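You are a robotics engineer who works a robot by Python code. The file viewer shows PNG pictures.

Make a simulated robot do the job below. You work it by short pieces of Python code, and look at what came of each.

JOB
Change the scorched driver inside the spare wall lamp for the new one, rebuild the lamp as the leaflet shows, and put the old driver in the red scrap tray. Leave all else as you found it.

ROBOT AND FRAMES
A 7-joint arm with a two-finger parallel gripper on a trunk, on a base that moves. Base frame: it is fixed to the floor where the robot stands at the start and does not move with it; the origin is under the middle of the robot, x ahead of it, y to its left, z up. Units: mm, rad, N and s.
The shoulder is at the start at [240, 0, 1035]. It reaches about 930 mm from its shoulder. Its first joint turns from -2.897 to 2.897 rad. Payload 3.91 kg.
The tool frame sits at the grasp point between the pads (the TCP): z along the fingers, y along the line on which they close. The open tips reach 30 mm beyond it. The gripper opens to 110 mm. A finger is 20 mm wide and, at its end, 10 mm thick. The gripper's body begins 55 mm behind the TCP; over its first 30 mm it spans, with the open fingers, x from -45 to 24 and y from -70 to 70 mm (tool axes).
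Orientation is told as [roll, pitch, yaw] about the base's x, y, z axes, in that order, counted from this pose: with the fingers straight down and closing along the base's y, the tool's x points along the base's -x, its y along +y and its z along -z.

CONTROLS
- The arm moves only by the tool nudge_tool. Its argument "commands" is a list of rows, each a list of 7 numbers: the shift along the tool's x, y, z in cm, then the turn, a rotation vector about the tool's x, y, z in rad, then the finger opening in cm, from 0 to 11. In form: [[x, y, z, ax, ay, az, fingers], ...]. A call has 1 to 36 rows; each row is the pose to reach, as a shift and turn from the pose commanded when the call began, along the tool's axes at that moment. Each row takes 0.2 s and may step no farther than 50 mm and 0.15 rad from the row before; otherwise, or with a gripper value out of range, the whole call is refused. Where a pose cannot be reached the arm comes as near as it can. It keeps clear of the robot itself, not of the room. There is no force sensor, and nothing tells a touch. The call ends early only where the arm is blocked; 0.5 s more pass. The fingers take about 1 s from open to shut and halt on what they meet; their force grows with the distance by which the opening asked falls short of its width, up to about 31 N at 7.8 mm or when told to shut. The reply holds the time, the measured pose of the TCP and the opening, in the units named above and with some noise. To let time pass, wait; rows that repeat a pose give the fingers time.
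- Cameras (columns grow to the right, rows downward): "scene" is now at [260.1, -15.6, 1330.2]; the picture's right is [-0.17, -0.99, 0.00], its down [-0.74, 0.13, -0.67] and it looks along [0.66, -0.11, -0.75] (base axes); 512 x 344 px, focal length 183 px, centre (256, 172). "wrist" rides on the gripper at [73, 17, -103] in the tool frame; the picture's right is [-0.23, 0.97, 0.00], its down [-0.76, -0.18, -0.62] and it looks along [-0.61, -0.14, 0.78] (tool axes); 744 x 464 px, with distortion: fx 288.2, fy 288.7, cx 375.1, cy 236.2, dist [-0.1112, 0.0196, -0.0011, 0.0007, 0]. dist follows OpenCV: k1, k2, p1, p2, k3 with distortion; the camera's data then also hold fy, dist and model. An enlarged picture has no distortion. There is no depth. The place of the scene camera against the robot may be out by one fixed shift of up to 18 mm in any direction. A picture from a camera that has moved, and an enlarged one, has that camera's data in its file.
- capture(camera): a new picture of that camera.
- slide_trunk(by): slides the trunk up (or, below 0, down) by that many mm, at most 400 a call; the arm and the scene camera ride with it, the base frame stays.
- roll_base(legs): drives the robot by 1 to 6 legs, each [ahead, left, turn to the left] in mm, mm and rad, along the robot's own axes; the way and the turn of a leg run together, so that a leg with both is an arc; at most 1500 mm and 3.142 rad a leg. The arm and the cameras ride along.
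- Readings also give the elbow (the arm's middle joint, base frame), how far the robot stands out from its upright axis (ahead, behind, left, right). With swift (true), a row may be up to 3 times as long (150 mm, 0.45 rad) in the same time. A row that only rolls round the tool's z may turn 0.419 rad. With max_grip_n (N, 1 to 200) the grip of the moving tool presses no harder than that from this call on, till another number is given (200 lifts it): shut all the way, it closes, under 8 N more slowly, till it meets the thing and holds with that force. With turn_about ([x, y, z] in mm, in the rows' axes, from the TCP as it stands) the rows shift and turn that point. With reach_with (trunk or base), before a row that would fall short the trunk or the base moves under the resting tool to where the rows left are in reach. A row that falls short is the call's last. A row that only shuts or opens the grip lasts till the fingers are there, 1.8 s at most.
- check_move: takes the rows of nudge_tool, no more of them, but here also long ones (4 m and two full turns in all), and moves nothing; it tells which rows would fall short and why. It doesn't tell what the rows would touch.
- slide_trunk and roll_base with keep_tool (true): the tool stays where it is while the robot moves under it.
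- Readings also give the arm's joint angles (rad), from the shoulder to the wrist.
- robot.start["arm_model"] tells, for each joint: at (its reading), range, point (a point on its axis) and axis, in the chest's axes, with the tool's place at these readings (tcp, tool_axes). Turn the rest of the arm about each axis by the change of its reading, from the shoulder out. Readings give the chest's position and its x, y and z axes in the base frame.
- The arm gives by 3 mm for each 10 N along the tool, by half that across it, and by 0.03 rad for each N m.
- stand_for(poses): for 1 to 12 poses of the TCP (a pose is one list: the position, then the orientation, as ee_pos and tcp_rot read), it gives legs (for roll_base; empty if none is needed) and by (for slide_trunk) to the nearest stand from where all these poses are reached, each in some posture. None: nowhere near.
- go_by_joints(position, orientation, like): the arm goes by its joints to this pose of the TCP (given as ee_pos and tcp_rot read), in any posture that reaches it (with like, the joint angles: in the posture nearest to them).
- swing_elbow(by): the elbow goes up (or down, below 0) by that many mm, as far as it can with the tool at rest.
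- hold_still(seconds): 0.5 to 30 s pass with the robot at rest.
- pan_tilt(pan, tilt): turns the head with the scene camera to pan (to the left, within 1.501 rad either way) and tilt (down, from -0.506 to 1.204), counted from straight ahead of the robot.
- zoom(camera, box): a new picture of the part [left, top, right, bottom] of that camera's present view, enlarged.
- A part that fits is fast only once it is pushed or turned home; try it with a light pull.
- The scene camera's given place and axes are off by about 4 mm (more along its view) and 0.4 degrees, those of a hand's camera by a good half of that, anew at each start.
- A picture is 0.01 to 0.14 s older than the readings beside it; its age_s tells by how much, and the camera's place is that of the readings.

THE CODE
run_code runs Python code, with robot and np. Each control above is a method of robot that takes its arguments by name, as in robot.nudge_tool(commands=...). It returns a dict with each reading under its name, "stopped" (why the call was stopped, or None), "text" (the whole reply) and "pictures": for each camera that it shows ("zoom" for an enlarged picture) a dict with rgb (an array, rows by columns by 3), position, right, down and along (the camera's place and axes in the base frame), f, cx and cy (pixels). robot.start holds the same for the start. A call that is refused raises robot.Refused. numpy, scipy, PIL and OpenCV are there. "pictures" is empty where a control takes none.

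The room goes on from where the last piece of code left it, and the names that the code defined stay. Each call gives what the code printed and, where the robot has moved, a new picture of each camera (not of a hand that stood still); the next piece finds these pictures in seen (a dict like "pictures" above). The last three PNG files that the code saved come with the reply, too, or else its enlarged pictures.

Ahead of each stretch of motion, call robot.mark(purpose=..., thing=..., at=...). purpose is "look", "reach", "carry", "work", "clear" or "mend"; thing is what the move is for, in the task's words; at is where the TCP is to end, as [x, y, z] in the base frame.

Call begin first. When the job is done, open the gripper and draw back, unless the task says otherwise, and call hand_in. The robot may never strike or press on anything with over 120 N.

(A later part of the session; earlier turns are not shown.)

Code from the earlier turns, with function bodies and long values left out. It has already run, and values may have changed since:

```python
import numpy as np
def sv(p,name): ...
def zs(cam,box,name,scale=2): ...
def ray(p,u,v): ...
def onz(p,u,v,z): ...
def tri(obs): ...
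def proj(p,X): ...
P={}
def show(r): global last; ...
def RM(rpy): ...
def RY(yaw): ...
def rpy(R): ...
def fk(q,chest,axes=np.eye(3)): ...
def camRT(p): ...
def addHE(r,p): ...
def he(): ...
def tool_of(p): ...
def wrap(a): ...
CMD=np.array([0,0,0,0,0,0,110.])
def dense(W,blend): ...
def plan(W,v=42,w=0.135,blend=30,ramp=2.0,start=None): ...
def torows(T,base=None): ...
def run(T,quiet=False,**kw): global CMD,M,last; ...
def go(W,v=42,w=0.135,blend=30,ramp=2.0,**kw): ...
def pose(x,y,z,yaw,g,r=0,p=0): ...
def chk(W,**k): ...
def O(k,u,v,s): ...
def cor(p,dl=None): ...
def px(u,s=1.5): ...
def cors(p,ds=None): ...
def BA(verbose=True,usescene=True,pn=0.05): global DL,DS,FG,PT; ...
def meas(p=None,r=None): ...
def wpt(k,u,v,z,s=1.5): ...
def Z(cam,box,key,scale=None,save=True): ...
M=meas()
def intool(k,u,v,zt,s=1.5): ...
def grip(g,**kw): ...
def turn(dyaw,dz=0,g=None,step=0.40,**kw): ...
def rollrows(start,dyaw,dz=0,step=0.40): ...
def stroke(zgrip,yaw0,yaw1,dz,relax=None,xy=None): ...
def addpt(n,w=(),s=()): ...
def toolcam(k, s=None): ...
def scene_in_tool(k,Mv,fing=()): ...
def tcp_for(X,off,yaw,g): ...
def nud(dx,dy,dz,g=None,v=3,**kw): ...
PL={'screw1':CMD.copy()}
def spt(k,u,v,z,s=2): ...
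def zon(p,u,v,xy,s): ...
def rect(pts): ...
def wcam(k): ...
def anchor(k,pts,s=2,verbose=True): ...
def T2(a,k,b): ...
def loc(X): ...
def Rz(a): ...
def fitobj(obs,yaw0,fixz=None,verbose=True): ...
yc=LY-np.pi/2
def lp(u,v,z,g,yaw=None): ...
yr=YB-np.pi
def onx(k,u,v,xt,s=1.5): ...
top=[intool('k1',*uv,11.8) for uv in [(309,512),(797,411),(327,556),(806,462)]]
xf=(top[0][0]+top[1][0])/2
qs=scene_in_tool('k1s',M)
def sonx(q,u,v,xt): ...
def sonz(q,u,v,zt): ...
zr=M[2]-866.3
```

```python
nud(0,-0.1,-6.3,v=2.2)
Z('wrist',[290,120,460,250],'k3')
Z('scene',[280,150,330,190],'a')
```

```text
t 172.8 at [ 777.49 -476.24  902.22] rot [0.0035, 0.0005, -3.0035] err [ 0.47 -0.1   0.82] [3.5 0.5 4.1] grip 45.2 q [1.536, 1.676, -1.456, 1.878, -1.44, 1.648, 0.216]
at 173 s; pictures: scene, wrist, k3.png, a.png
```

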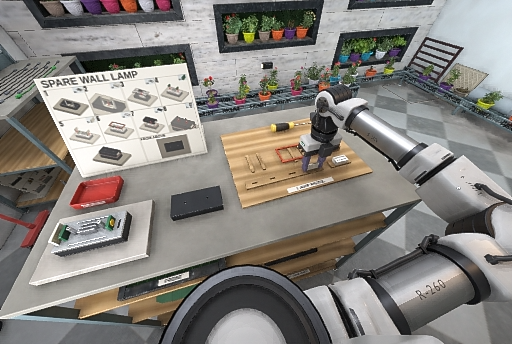

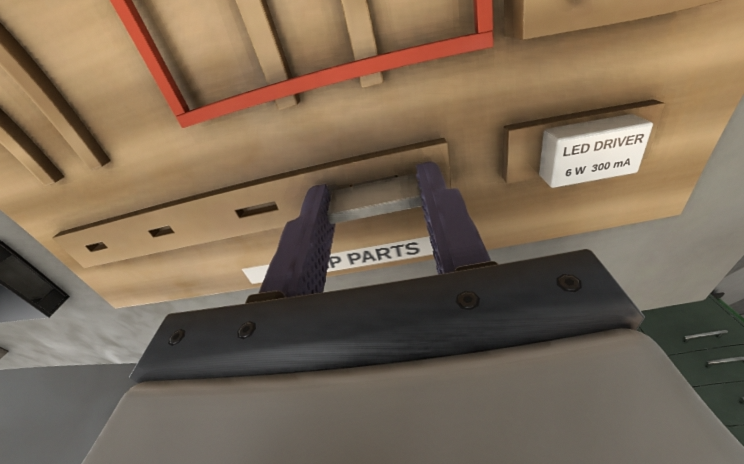

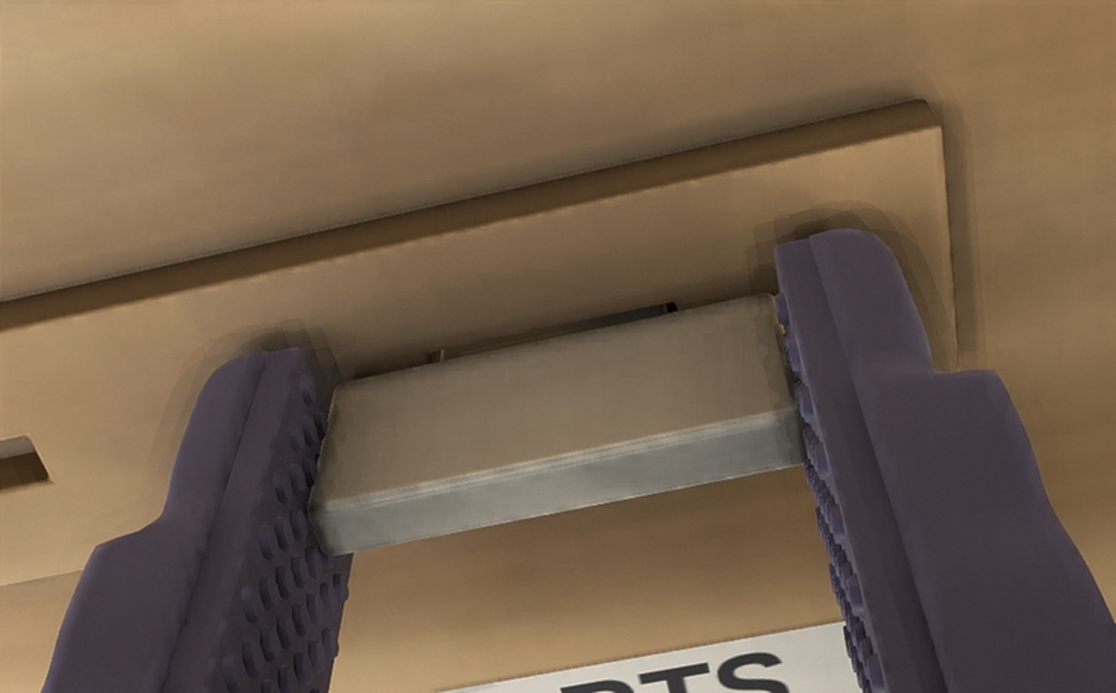

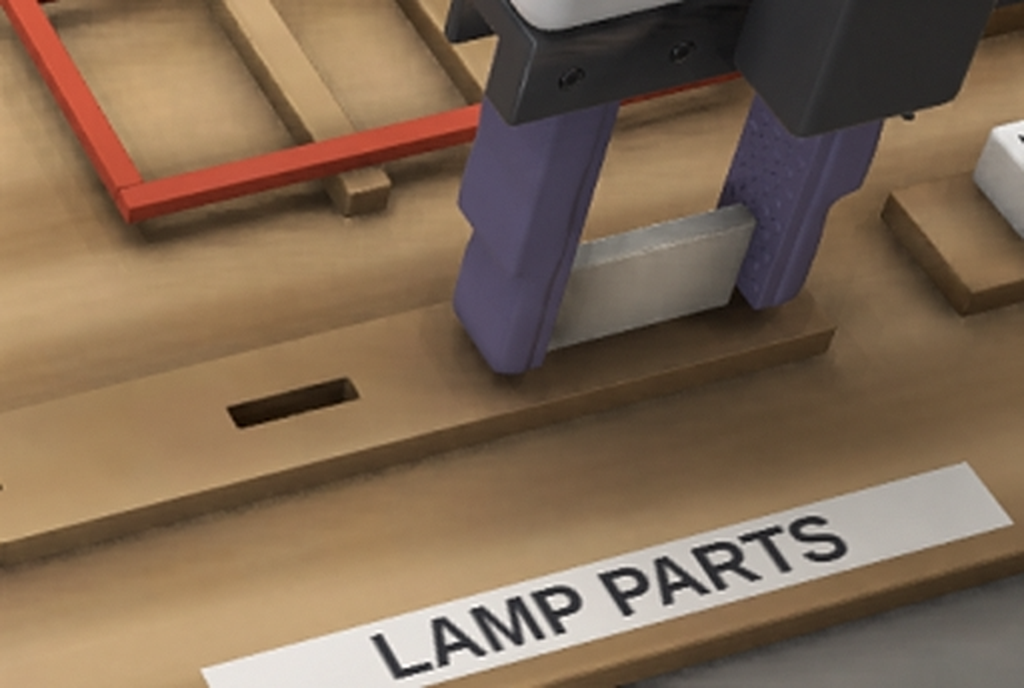

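```python
def release(g,dz=0):
    a=CMD.copy(); T=[]
    if dz: a[2]+=dz; T.append(a.copy())
    a[6]=g; T.append(a); return run(T,quiet=True)
robot.mark(purpose='clear',thing='right lens of the lamp',at=[777,-476,950])
release(55,-0.6); PL['difR']=CMD.copy()
a=CMD.copy(); a[2]=965
robot.mark(purpose='reach',thing='left lens of the lamp',at=lp(0,61.5,937,0)[:3].tolist())
go([a,lp(20,-30,995,60,yc-.2),lp(0,61.5,990,60),lp(0,61.5,964,60)],v=44,blend=[35,40,15],ramp=2.5)
Z('wrist',[270,110,480,300],'d1')
```

```text
t 178.4 at [648.3  203.08 962.69] rot [-0.0004, 0.0035, -1.4911] err [ 1.09  0.3  -1.31] [-0.4  3.5 -4.8] grip 60.1 q [-0.07, 1.883, -1.466, 1.77, -1.243, 1.606, 0.211]
at 178 s; pictures: scene, wrist, d1.png
```

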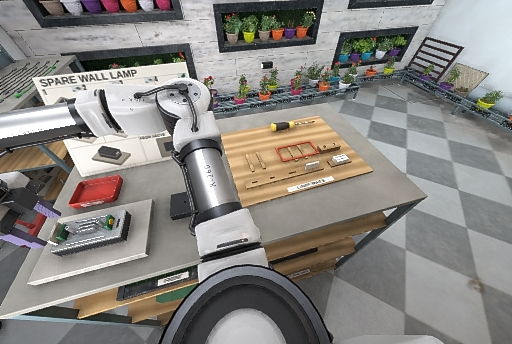

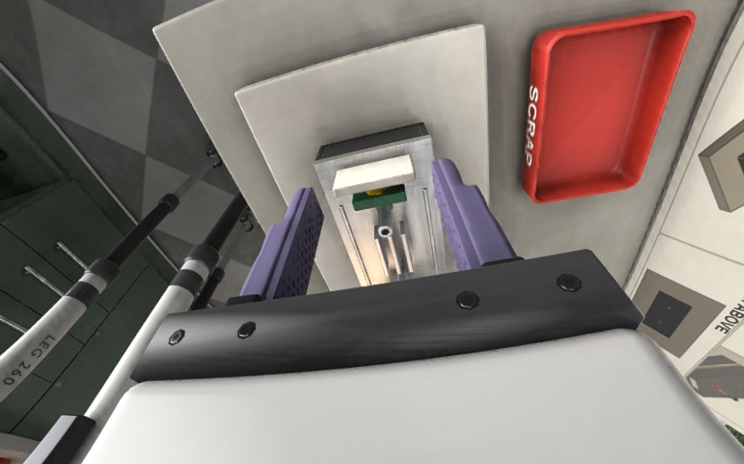

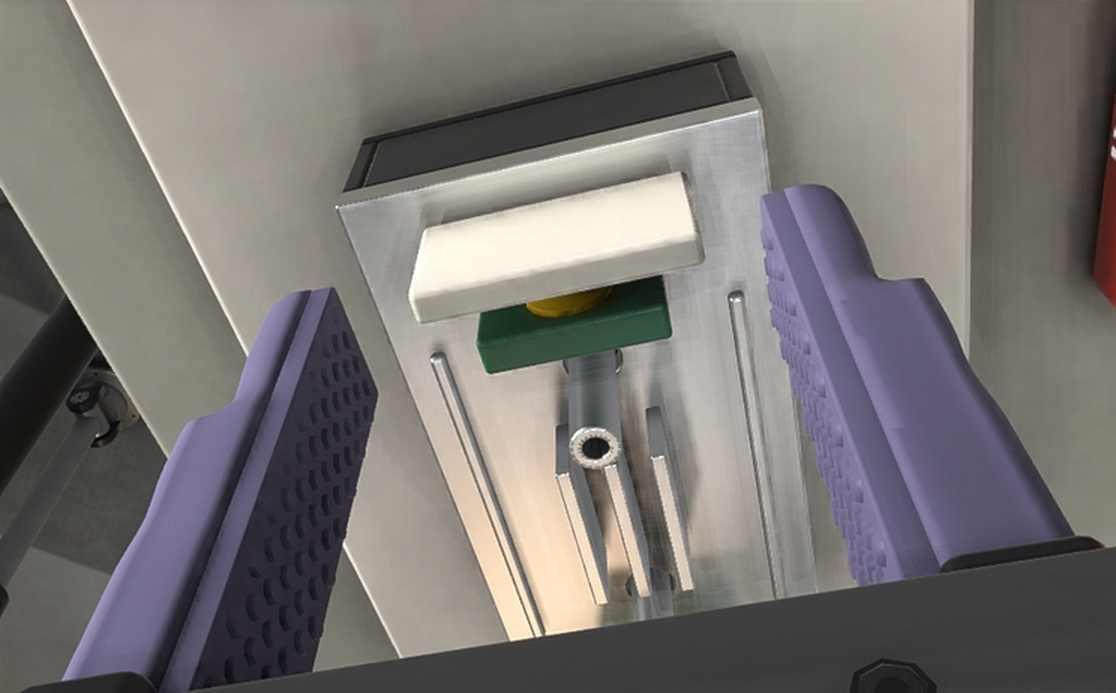

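```python
cc=[wpt('d1',*uv,925) for uv in [(409,296),(418,323),(704,262),(700,235)]]; dc=np.mean(cc,0); print(dc, dc-M[:3], wpt('d1',595,448,928.4), lp(0,31,0,0)[:2])
t=CMD.copy(); t[:2]=dc[:2]-[0.7,0]; t[2]=937; t[6]=56
T=list(plan([t],v=14,ramp=1.5)); b=t.copy(); b[6]=0
run(T+[t,b]); PL['difL0']=CMD.copy()
Z('wrist',[270,110,480,300],'dL1')
robot.mark(purpose='carry',thing='left lens of the lamp',at=[768,-407,901])
a=CMD.copy(); a[2]=950
go([a],v=5,ramp=0)
Z('wrist',[290,120,460,250],'dL2')
```

```text
[648.22 203.04 925.  ] [ -0.08  -0.04 -37.69] [650.49 172.64 928.4 ] [649.78 172.39]
t 180.3 at [647.56 202.94 937.27] rot [0.0016, 0.0037, -1.4908] err [ 0.04 -0.1   0.27] [ 1.6  3.7 -4.5] grip 44.8 q [-0.068, 1.854, -1.504, 1.796, -1.283, 1.567, 0.223]
t 181.2 at [647.83 201.69 949.33] rot [-0.0015, 0.0042, -1.4884] err [ 0.31 -1.35 -0.67] [-1.5  4.2 -2.1] grip 44.8 q [-0.066, 1.868, -1.485, 1.785, -1.264, 1.583, 0.216]
at 181 s; pictures: scene, wrist, dL1.png, dL2.png
```

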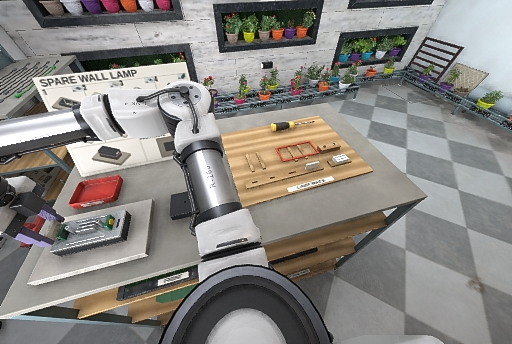

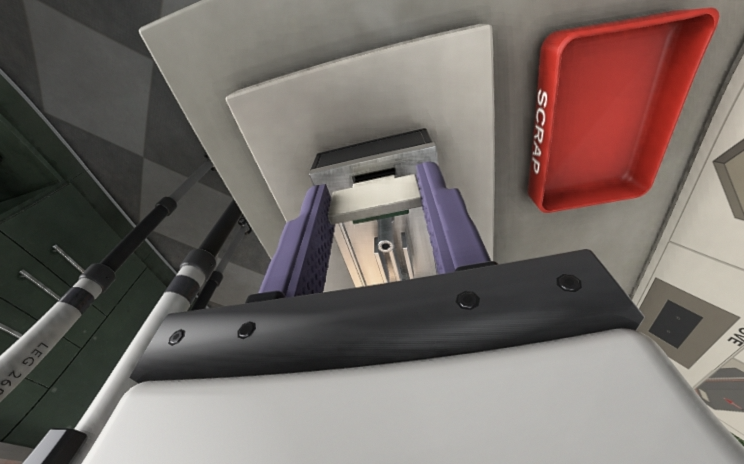

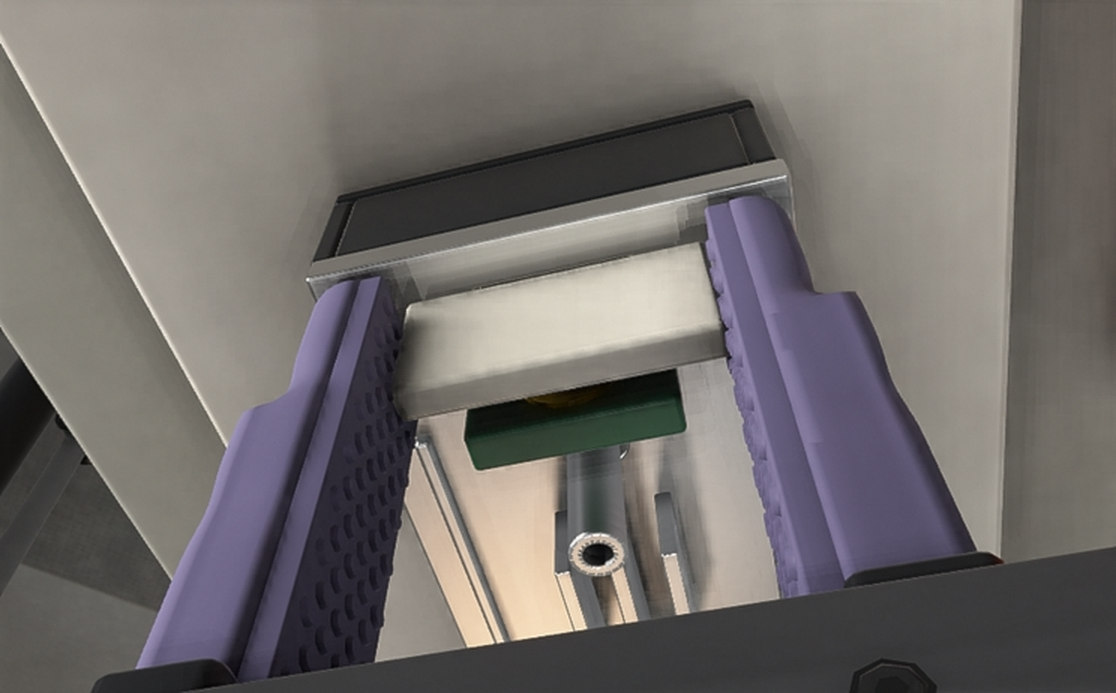

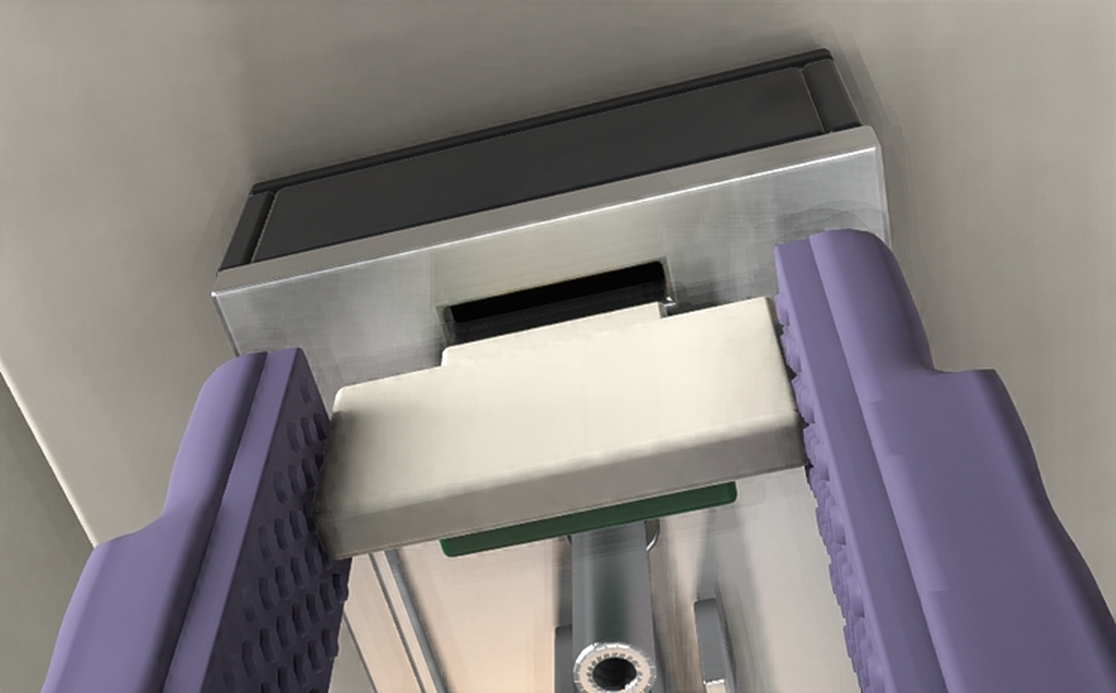

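```python
def carry(tg,ztop=985,zup=965,slow=9,via=None,v=44,vs=3,**kw):
    b=CMD.copy(); b[2]=ztop; up=tg.copy(); up[2]=zup; pre=tg.copy(); pre[2]+=slow
    W=[b]+(via or [])+[up,pre]
    T=list(plan(W,v=v,blend=[25]+[60]*len(via or [])+[35],ramp=2.2)); T+=list(plan([tg],v=vs,ramp=0,start=pre))
    return run(T,**kw)
tg=pose(767.9,-406.7,908.3,yr,0)
robot.mark(purpose='carry',thing='left lens of the lamp',at=[767.9,-406.7,901])
carry(tg,ztop=992)
Z('wrist',[290,120,460,250],'k2')
```

```text
t 185.7 at [ 768.51 -407.67  907.94] rot [0.0005, -0.0007, -3.0051] err [ 0.61 -0.97 -0.36] [ 0.5 -0.7  2.5] grip 44.8 q [1.497, 1.728, -1.447, 2.021, -1.375, 1.613, 0.403]
at 186 s; pictures: scene, wrist, k2.png
```

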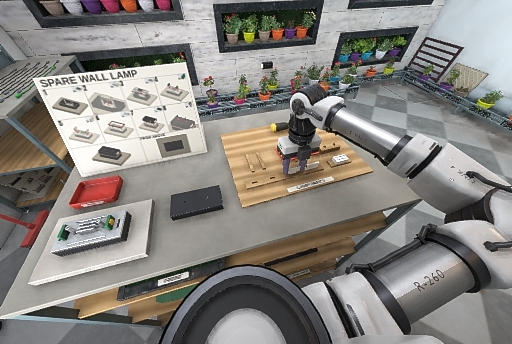

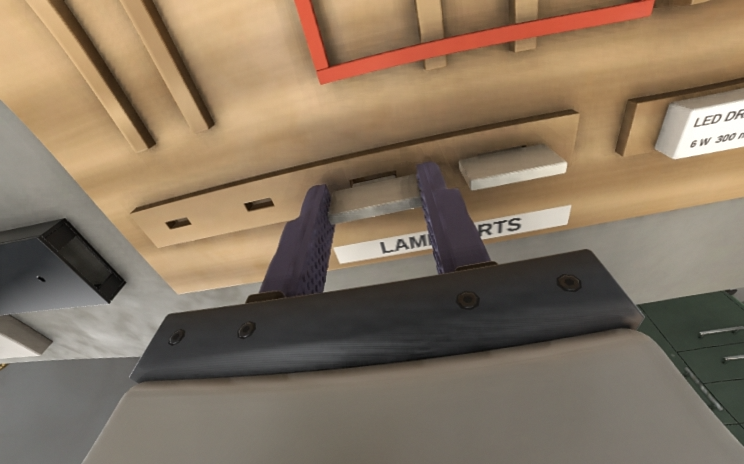

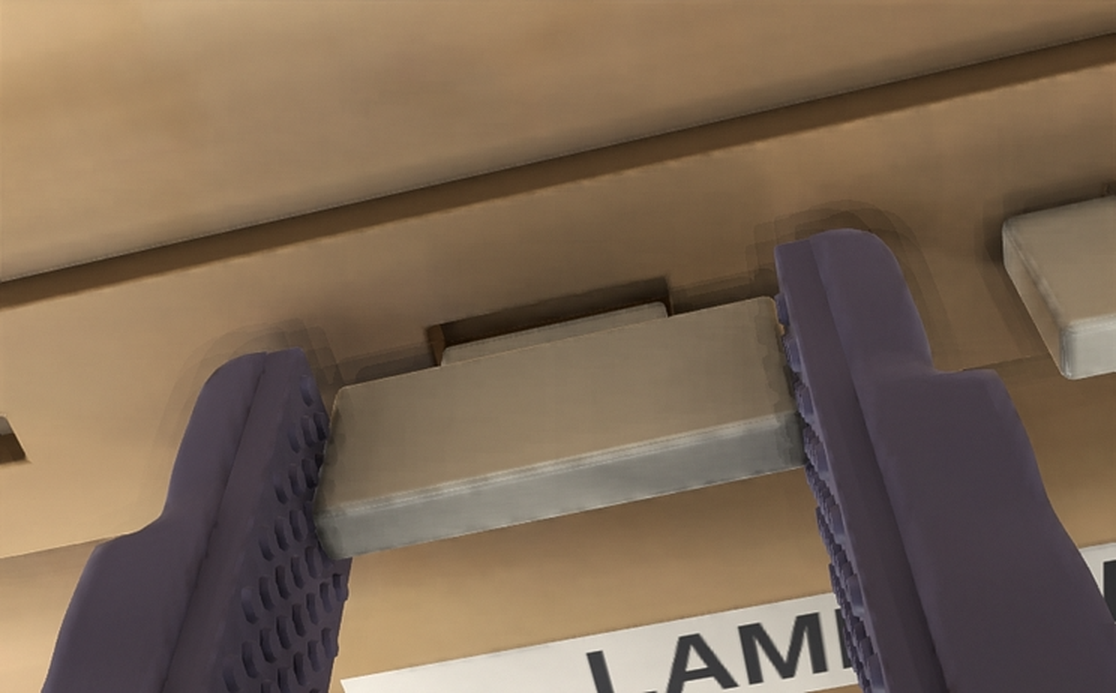

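```python
def slotoff(k,tab,slot,xtab,zslot,clear):
    t=np.array([onx(k,*uv,xtab) for uv in tab]); zr=P[k]['M'][2]-zslot; s=np.array([intool(k,*uv,zr) for uv in slot])
    d=s.mean(0)-t.mean(0); d[0]-=clear
    ang=(s[1,0]-s[0,0])/(s[1,1]-s[0,1])
    print('tab',t.round(2).tolist(),'slot',s.round(2).tolist(),'move',d,'slot slope',round(ang,4)); return d
d=slotoff('k2',[(443,349),(664,301)],[(425,326),(668,276)],2.0,866.3,0.65)
nud(d[0]*.75,d[1]*.75,-1.0,v=2.5)
Z('wrist',[290,120,460,250],'k2')
```

```text
tab [[2.0, -11.35, 39.19], [2.0, 12.21, 39.61]] slot [[3.81, -12.97, 41.64], [3.66, 13.04, 41.64]] move [ 1.08 -0.39  2.23] slot slope -0.0056
t 186.2 at [ 769.46 -406.03  906.4 ] rot [0.0006, -0.0008, -3.0075] err [ 0.8   0.27 -0.9 ] [ 0.6 -0.8  0.1] grip 44.8 q [1.494, 1.726, -1.449, 2.019, -1.377, 1.611, 0.405]
at 186 s; pictures: scene, wrist, k2.png
```

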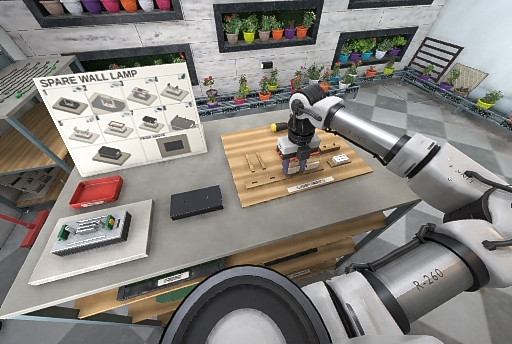

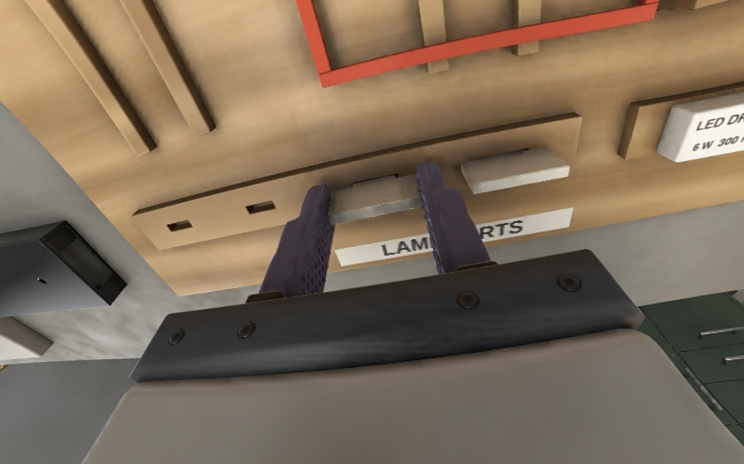

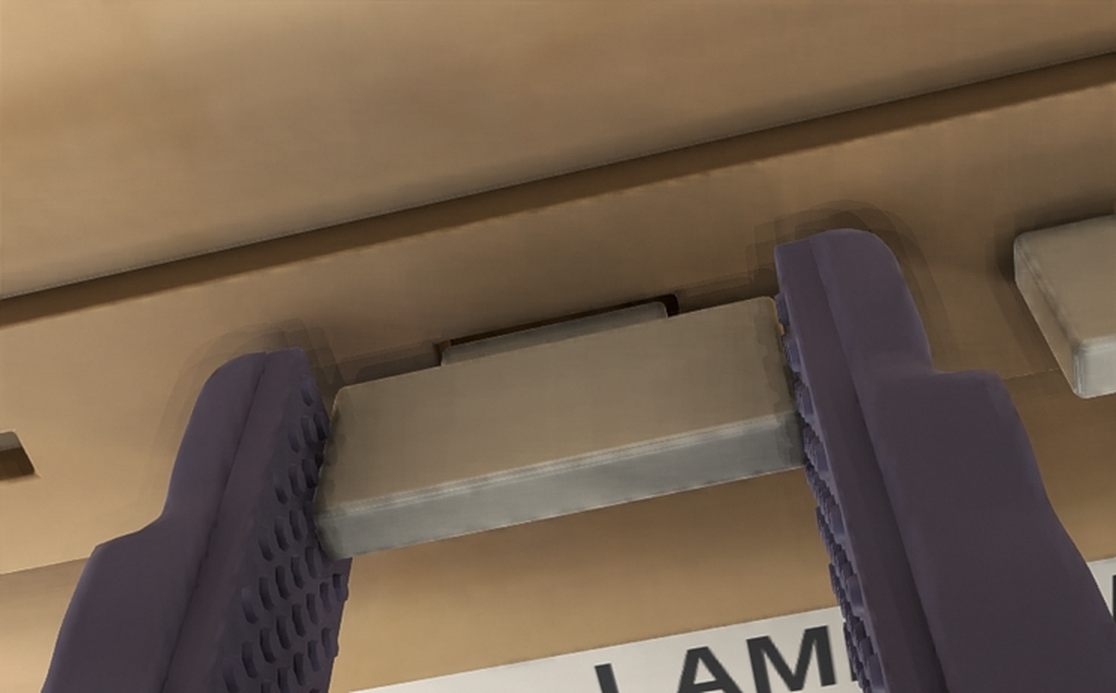

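```python
d=slotoff('k2',[(443,349),(664,301)],[(433,343),(677,293)],2.0,866.0,0.65)
def insert(dx,dy,z,v=2.2,**kw):
    a=CMD.copy(); a[:3]+=RY(CMD[5])@np.array([dx,dy,0.]); b=a.copy(); b[2]=z
    return run(([a] if abs(dx)+abs(dy)>0.15 else [])+list(plan([b],v=v,ramp=0,start=a)),**kw)
insert(-0.35,0.1,901.0)
Z('wrist',[290,120,460,250],'k3')
```

```text
tab [[2.0, -11.34, 39.19], [2.0, 12.21, 39.6]] slot [[2.31, -12.42, 40.4], [2.19, 13.65, 40.4]] move [-0.4   0.18  1.  ] slot slope -0.0046
t 187.2 at [ 768.54 -406.51  902.49] rot [0.0008, 0.0008, -3.0078] err [ 0.21 -0.06  1.49] [ 0.8  0.8 -0.2] grip 44.8 q [1.496, 1.721, -1.457, 2.026, -1.386, 1.604, 0.408]
at 187 s; pictures: scene, wrist, k3.png
```

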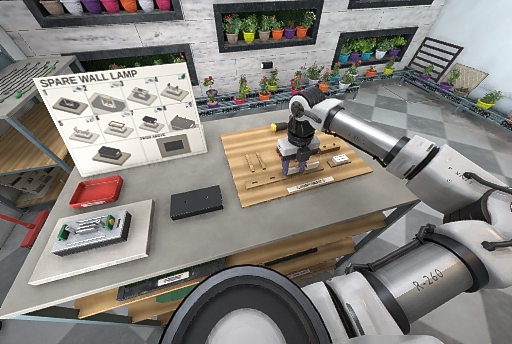

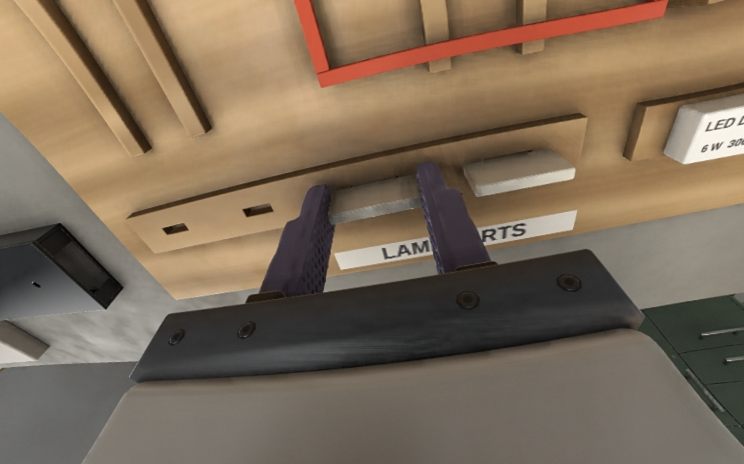

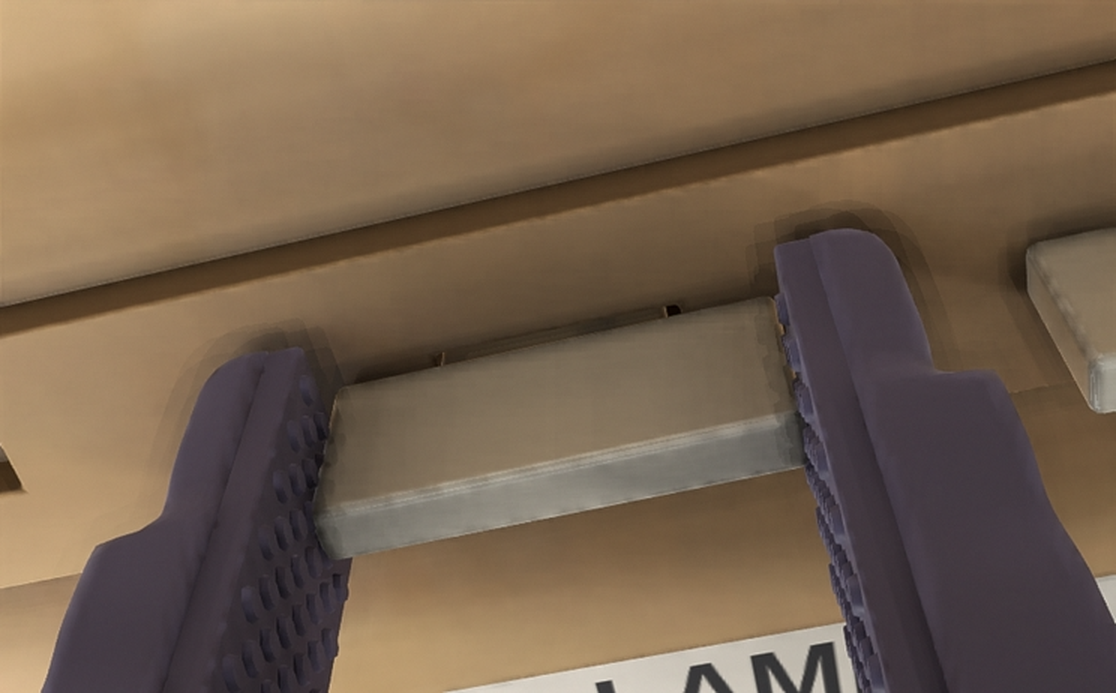

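```python
robot.mark(purpose='clear',thing='left lens of the lamp',at=[768,-406,950])
release(55,0.6); PL['difL']=CMD.copy()
a=CMD.copy(); a[2]=965
robot.mark(purpose='reach',thing='right LED board of the lamp',at=lp(0,-48,936,0)[:3].tolist())
go([a,lp(20,-110,990,46,yc-.2),lp(0,-48,985,46),lp(0,-48,964,46)],v=44,blend=[35,30,15],ramp=2.5)
Z('wrist',[280,60,470,230],'e0')
```

```text
t 191.8 at [655.99  93.49 964.25] rot [0.0021, 0.0015, -1.4849] err [-0.46 -0.18  0.25] [2.1 1.5 1.4] grip 45.9 q [0.262, 1.922, -1.391, 2.058, -1.182, 1.559, 0.169]
at 192 s; pictures: scene, wrist, e0.png
```

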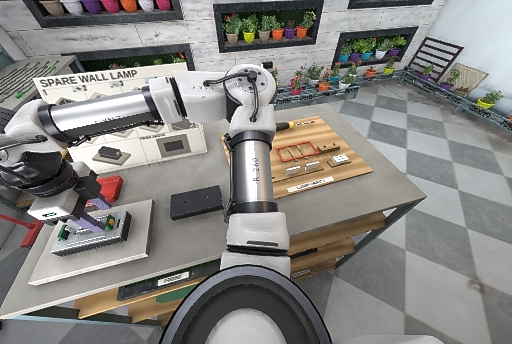

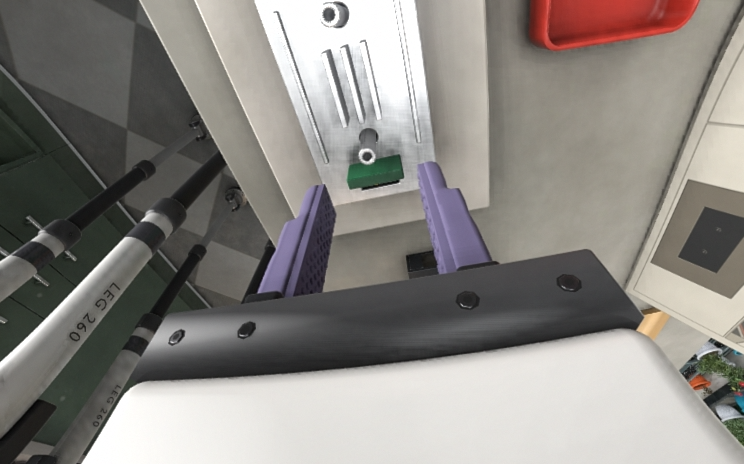

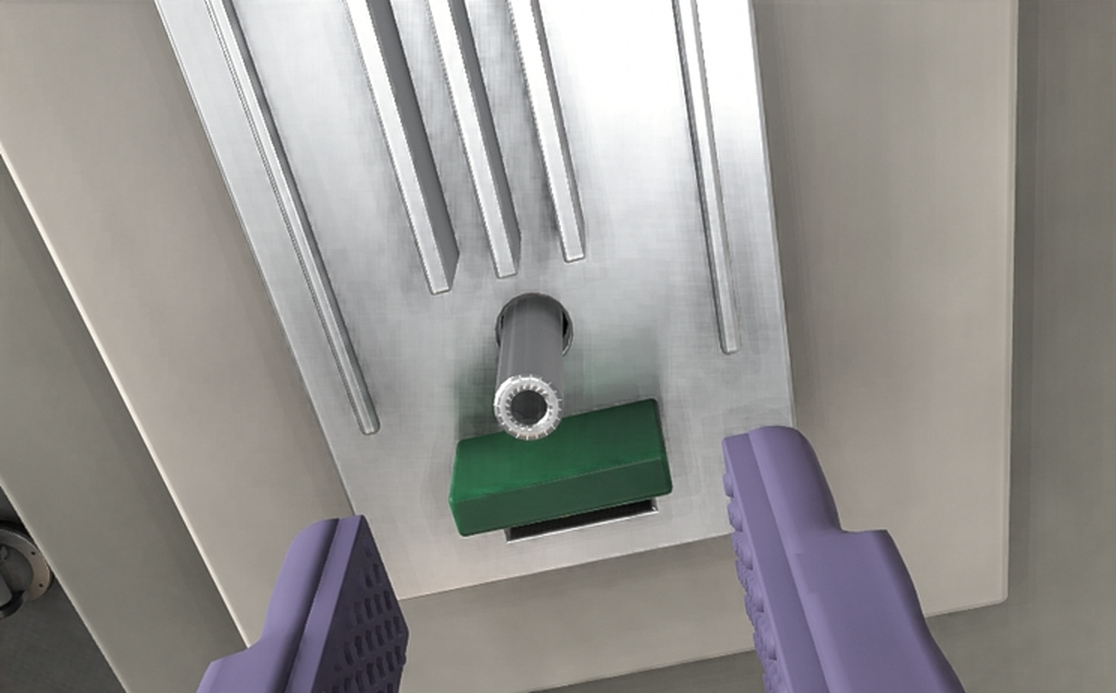

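```python
cc=[wpt('e0',*uv,921.3) for uv in [(449,502),(461,537),(672,492),(667,457)]]; dc=np.mean(cc,0); print(dc, dc-M[:3], rect(cc)[2:], wpt('e0',528,406,928.4), lp(0,-31,0,0)[:2])
t=CMD.copy(); t[:2]=dc[:2]-[0.4,0]; t[2]=936; t[6]=42
T=list(plan([t],v=14,ramp=1.5)); b=t.copy(); b[6]=0
run(T+[t,b]); PL['brdR0']=CMD.copy()
Z('wrist',[280,60,470,230],'eR1')
Z('scene',[65,195,145,255],'b',save=False)
robot.mark(purpose='carry',thing='right LED board of the lamp',at=[759,-338,900])
nud(0,0,4,v=2)
Z('wrist',[280,60,470,230],'eR2')
Z('scene',[65,195,145,255],'a')
```

```text
[657.07  93.69 921.3 ] [  1.07   0.2  -42.95] (np.float64(5.668962808129592), np.float64(31.524912562440193)) [655.2  110.81 928.4 ] [655.02 110.61]
t 193.6 at [656.62  93.46 936.59] rot [0.0021, 0.0016, -1.487] err [-0.05 -0.23  0.59] [ 2.1  1.6 -0.7] grip 31.0 q [0.257, 1.892, -1.447, 2.084, -1.234, 1.518, 0.183]
t 194.5 at [657.01  93.44 939.81] rot [0.0045, 0.0022, -1.4852] err [ 0.34 -0.25 -0.19] [4.5 2.2 1.1] grip 31.0 q [0.258, 1.895, -1.438, 2.079, -1.227, 1.524, 0.18]
at 194 s; pictures: scene, wrist, eR1.png, eR2.png, a.png
```

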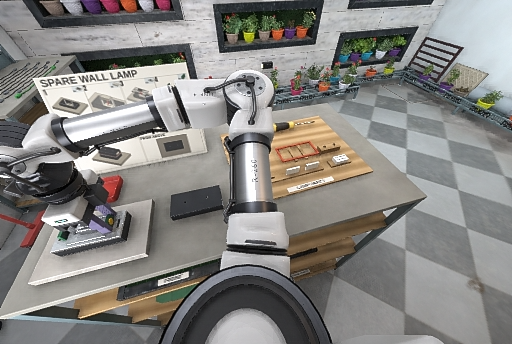

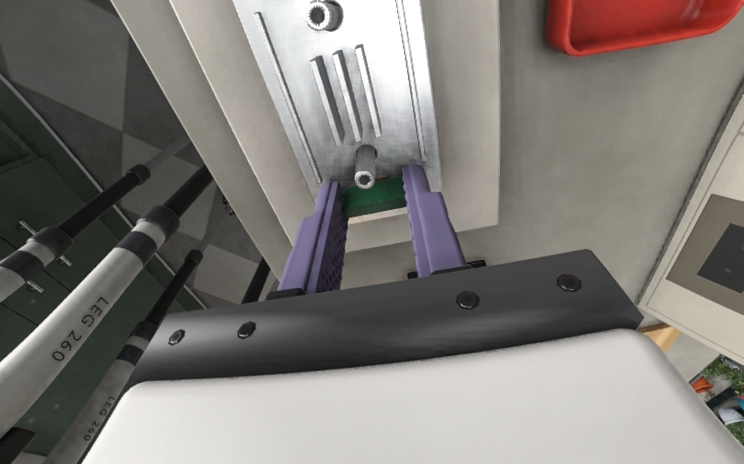

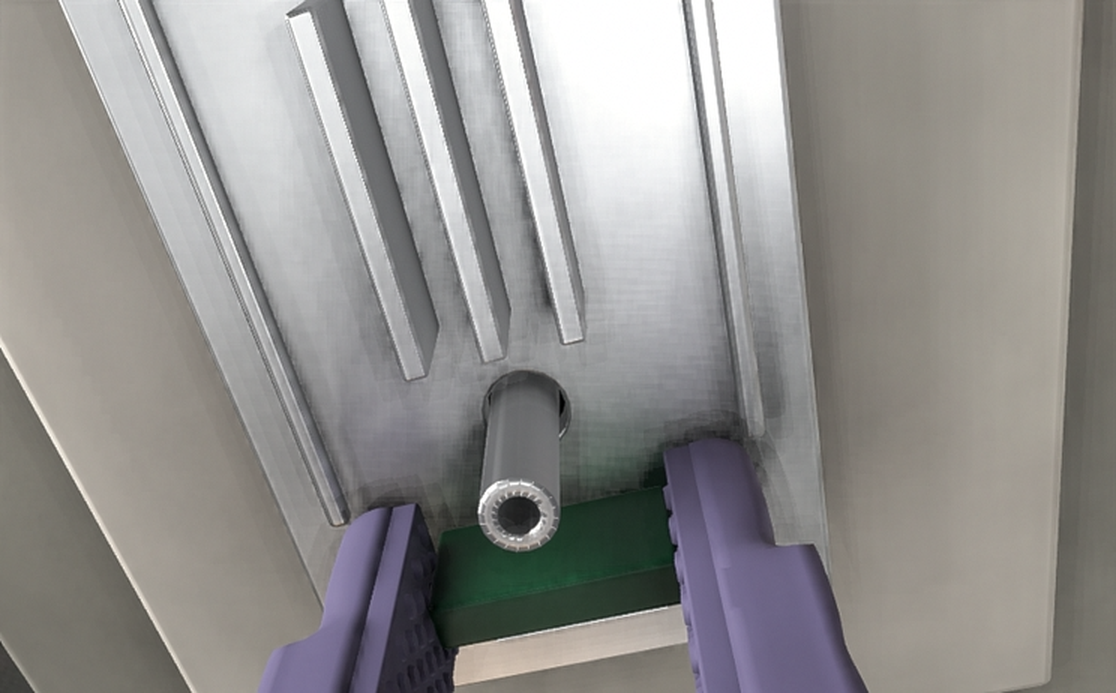

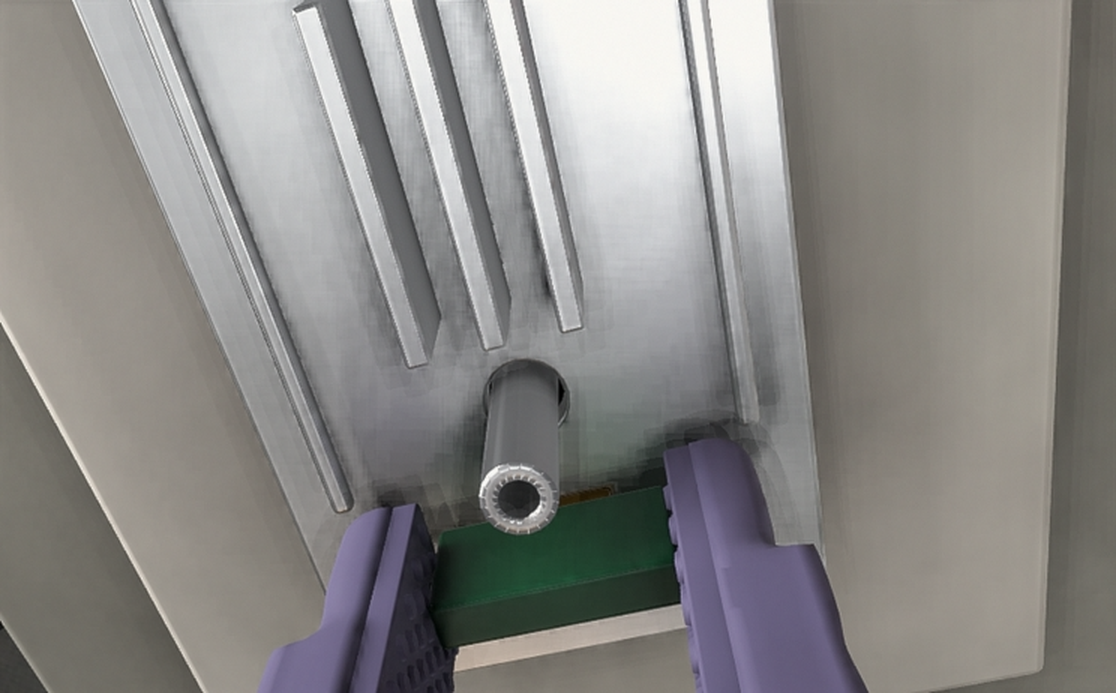

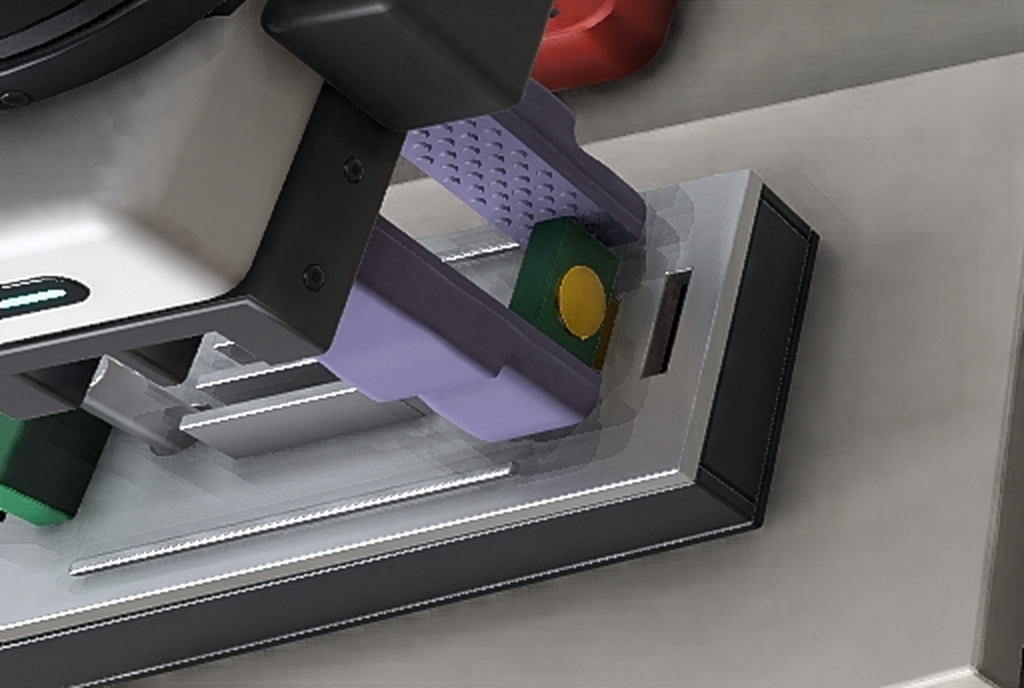

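```python
dd=np.array([intool('eR1',*uv,15.0) for uv in [(430,612),(442,648),(682,603),(678,565)]]); print(dd,dd.mean(0))
a=CMD.copy(); a[2]=950; go([a],v=5,ramp=0,quiet=True)
Z('wrist',[290,120,460,250],'eR3')
tg=tcp_for([758.75,-337.15,908.0],[dd.mean(0)[0],0,0],yr,0)
robot.mark(purpose='carry',thing='right LED board of the lamp',at=[float(tg[0]),float(tg[1]),900.5])
carry(tg,ztop=985)
Z('wrist',[290,120,460,250],'k2')
Z('scene',[245,158,295,198],'k1s')
```

```text
[[  2.46 -15.14  15.  ]
 [ -3.11 -15.26  15.  ]
 [ -3.26  15.6   15.  ]
 [  2.2   15.99  15.  ]] [-0.43  0.3  15.  ]
t 199.2 at [ 760.51 -338.46  908.1 ] rot [0.0007, -0.0034, -3.0057] err [ 1.33 -1.37  0.1 ] [ 0.7 -3.4  1.9] grip 31.0 q [1.412, 1.742, -1.431, 2.138, -1.351, 1.599, 0.604]
at 199 s; pictures: scene, wrist, eR3.png, k2.png, k1s.png
```

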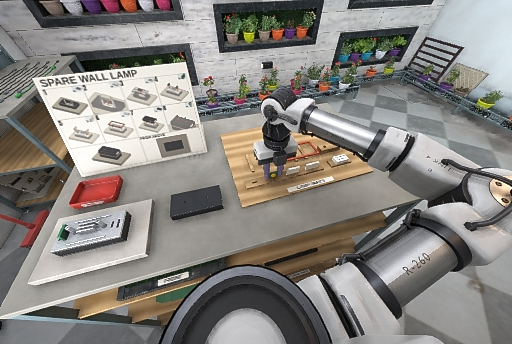

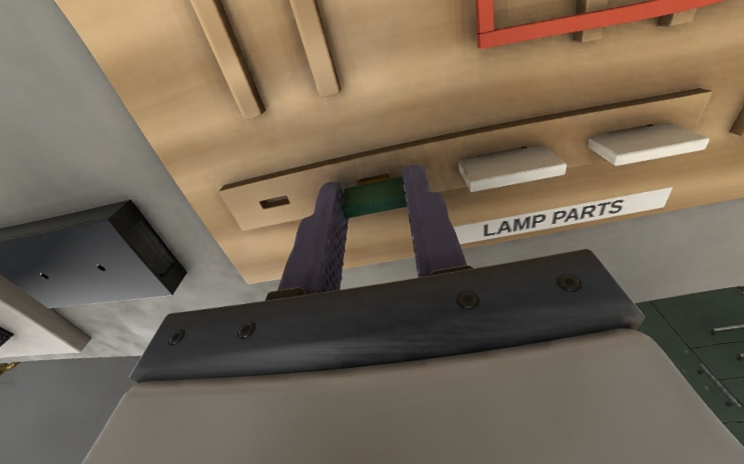

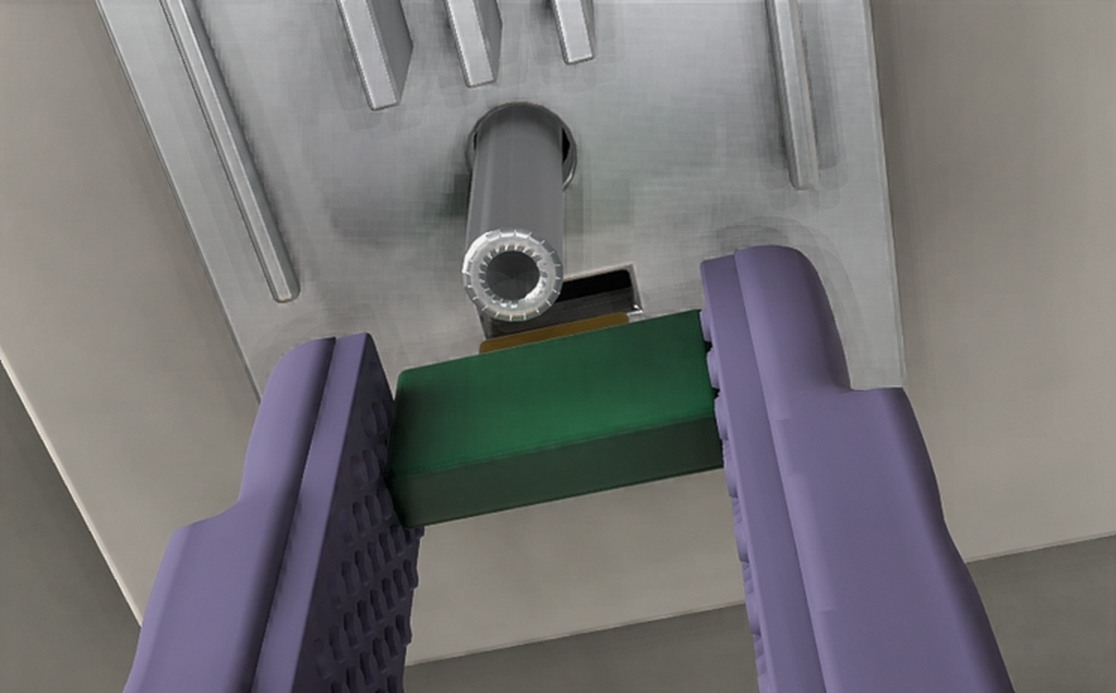

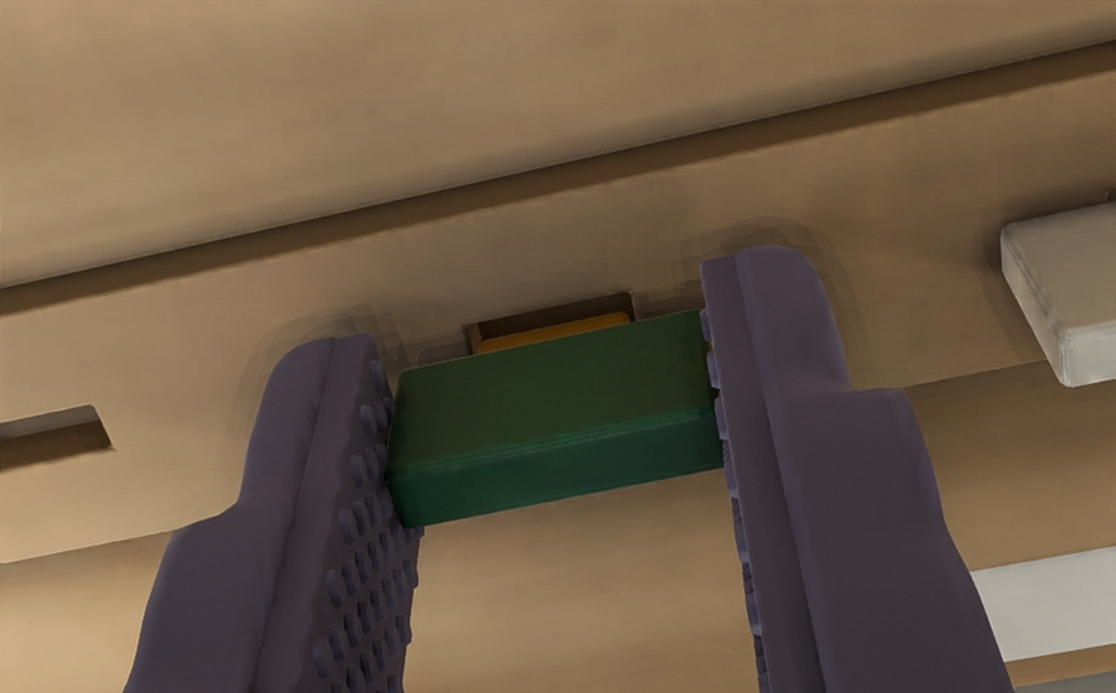

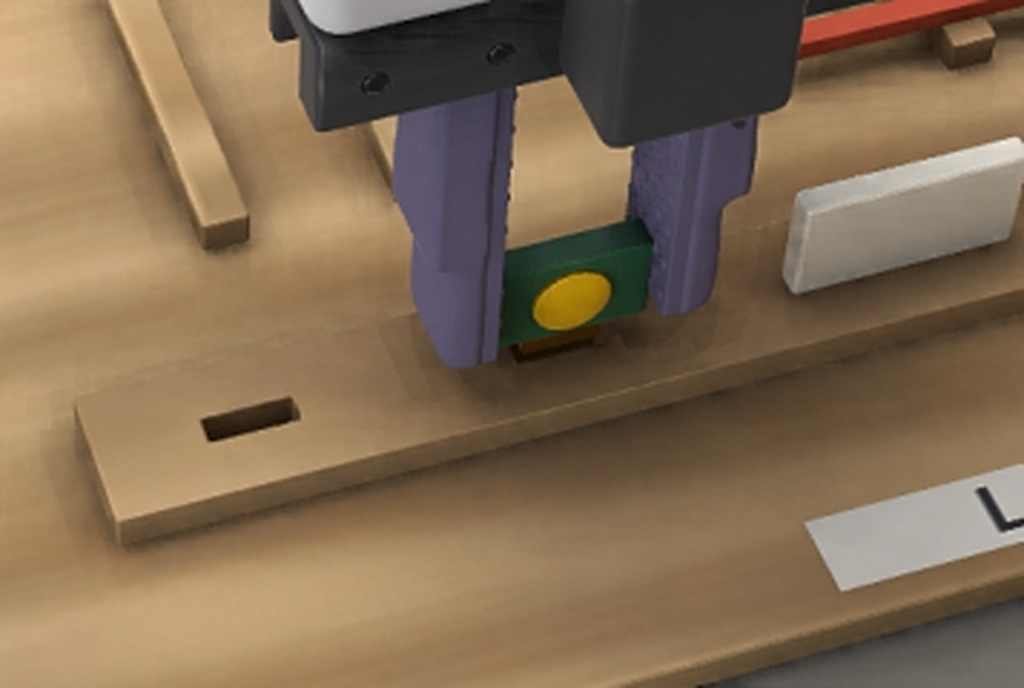

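```python
d=slotoff('k2',[(479,341),(628,311)],[(464,326),(630,292)],1.6,866.3,0.7)
print(onx('k2',399,371,2.35),onx('k2',699,309,2.35))
if abs(d[0])<0.45 and abs(d[1])<0.7:
    insert(0,0,901.0)
    Z('wrist',[290,120,460,250],'k3')
```

```text
tab [[1.6, -7.55, 40.19], [1.6, 8.41, 39.95]] slot [[2.85, -8.92, 41.8], [2.75, 8.92, 41.8]] move [ 0.5  -0.43  1.73] slot slope -0.0058
[  2.35 -15.69  35.76] [ 2.35 15.68 35.72]
at 199 s; pictures: none, as the robot has not moved
```

```python
nud(0.25,0,-0.9,v=2.5)
Z('wrist',[290,120,460,250],'k2')
```

```text
t 199.6 at [ 759.81 -337.3   906.5 ] rot [0.0026, -0.0026, -3.0057] err [ 0.39 -0.24 -0.6 ] [ 2.6 -2.6  1.8] grip 31.0 q [1.412, 1.74, -1.433, 2.138, -1.353, 1.599, 0.604]
at 200 s; pictures: scene, wrist, k2.png
```

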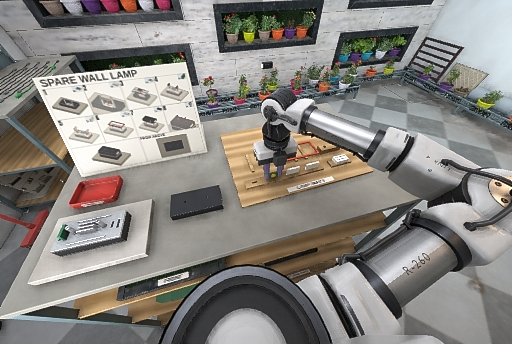

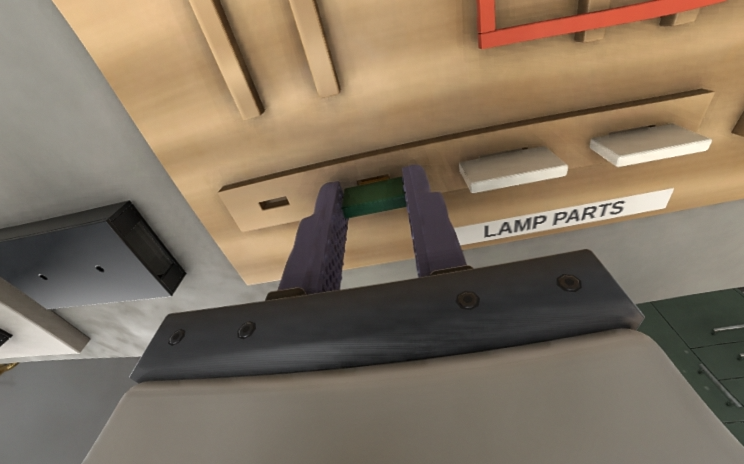

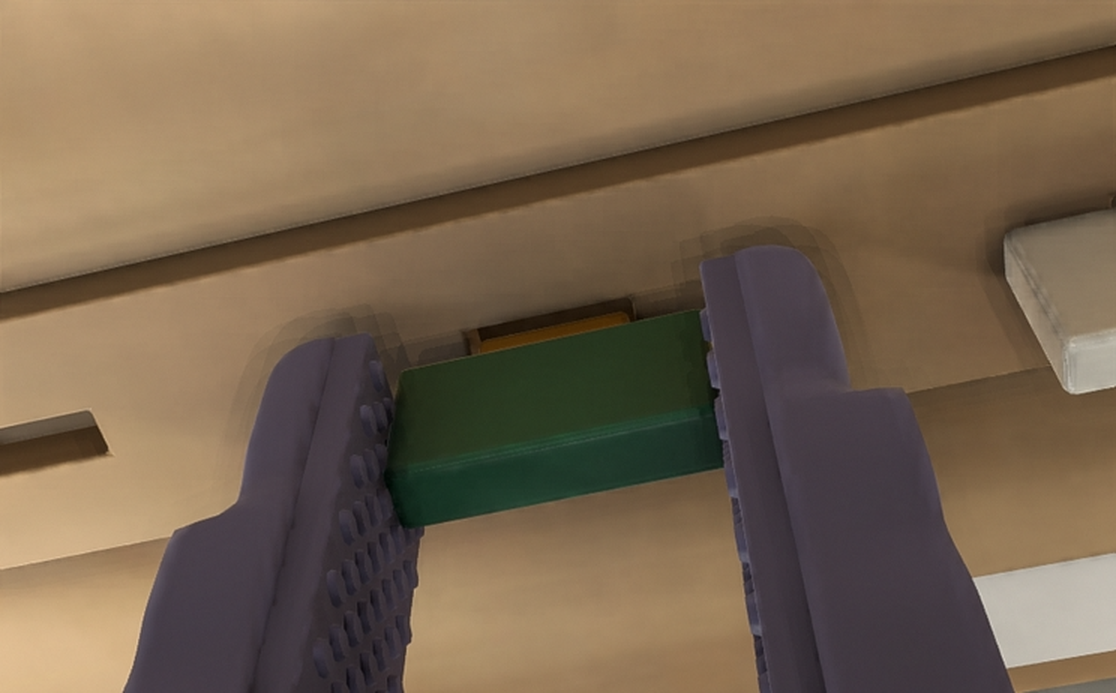

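```python
insert(0.2,-0.25,901.5)
Z('wrist',[290,120,460,250],'k3')
```

```text
t 200.8 at [ 759.42 -336.8   901.58] rot [-0.0, -0.0029, -3.006] err [-0.17 -0.02  0.08] [-0.  -2.9  1.6] grip 31.0 q [1.41, 1.735, -1.445, 2.142, -1.363, 1.59, 0.607]
at 201 s; pictures: scene, wrist, k3.png
```

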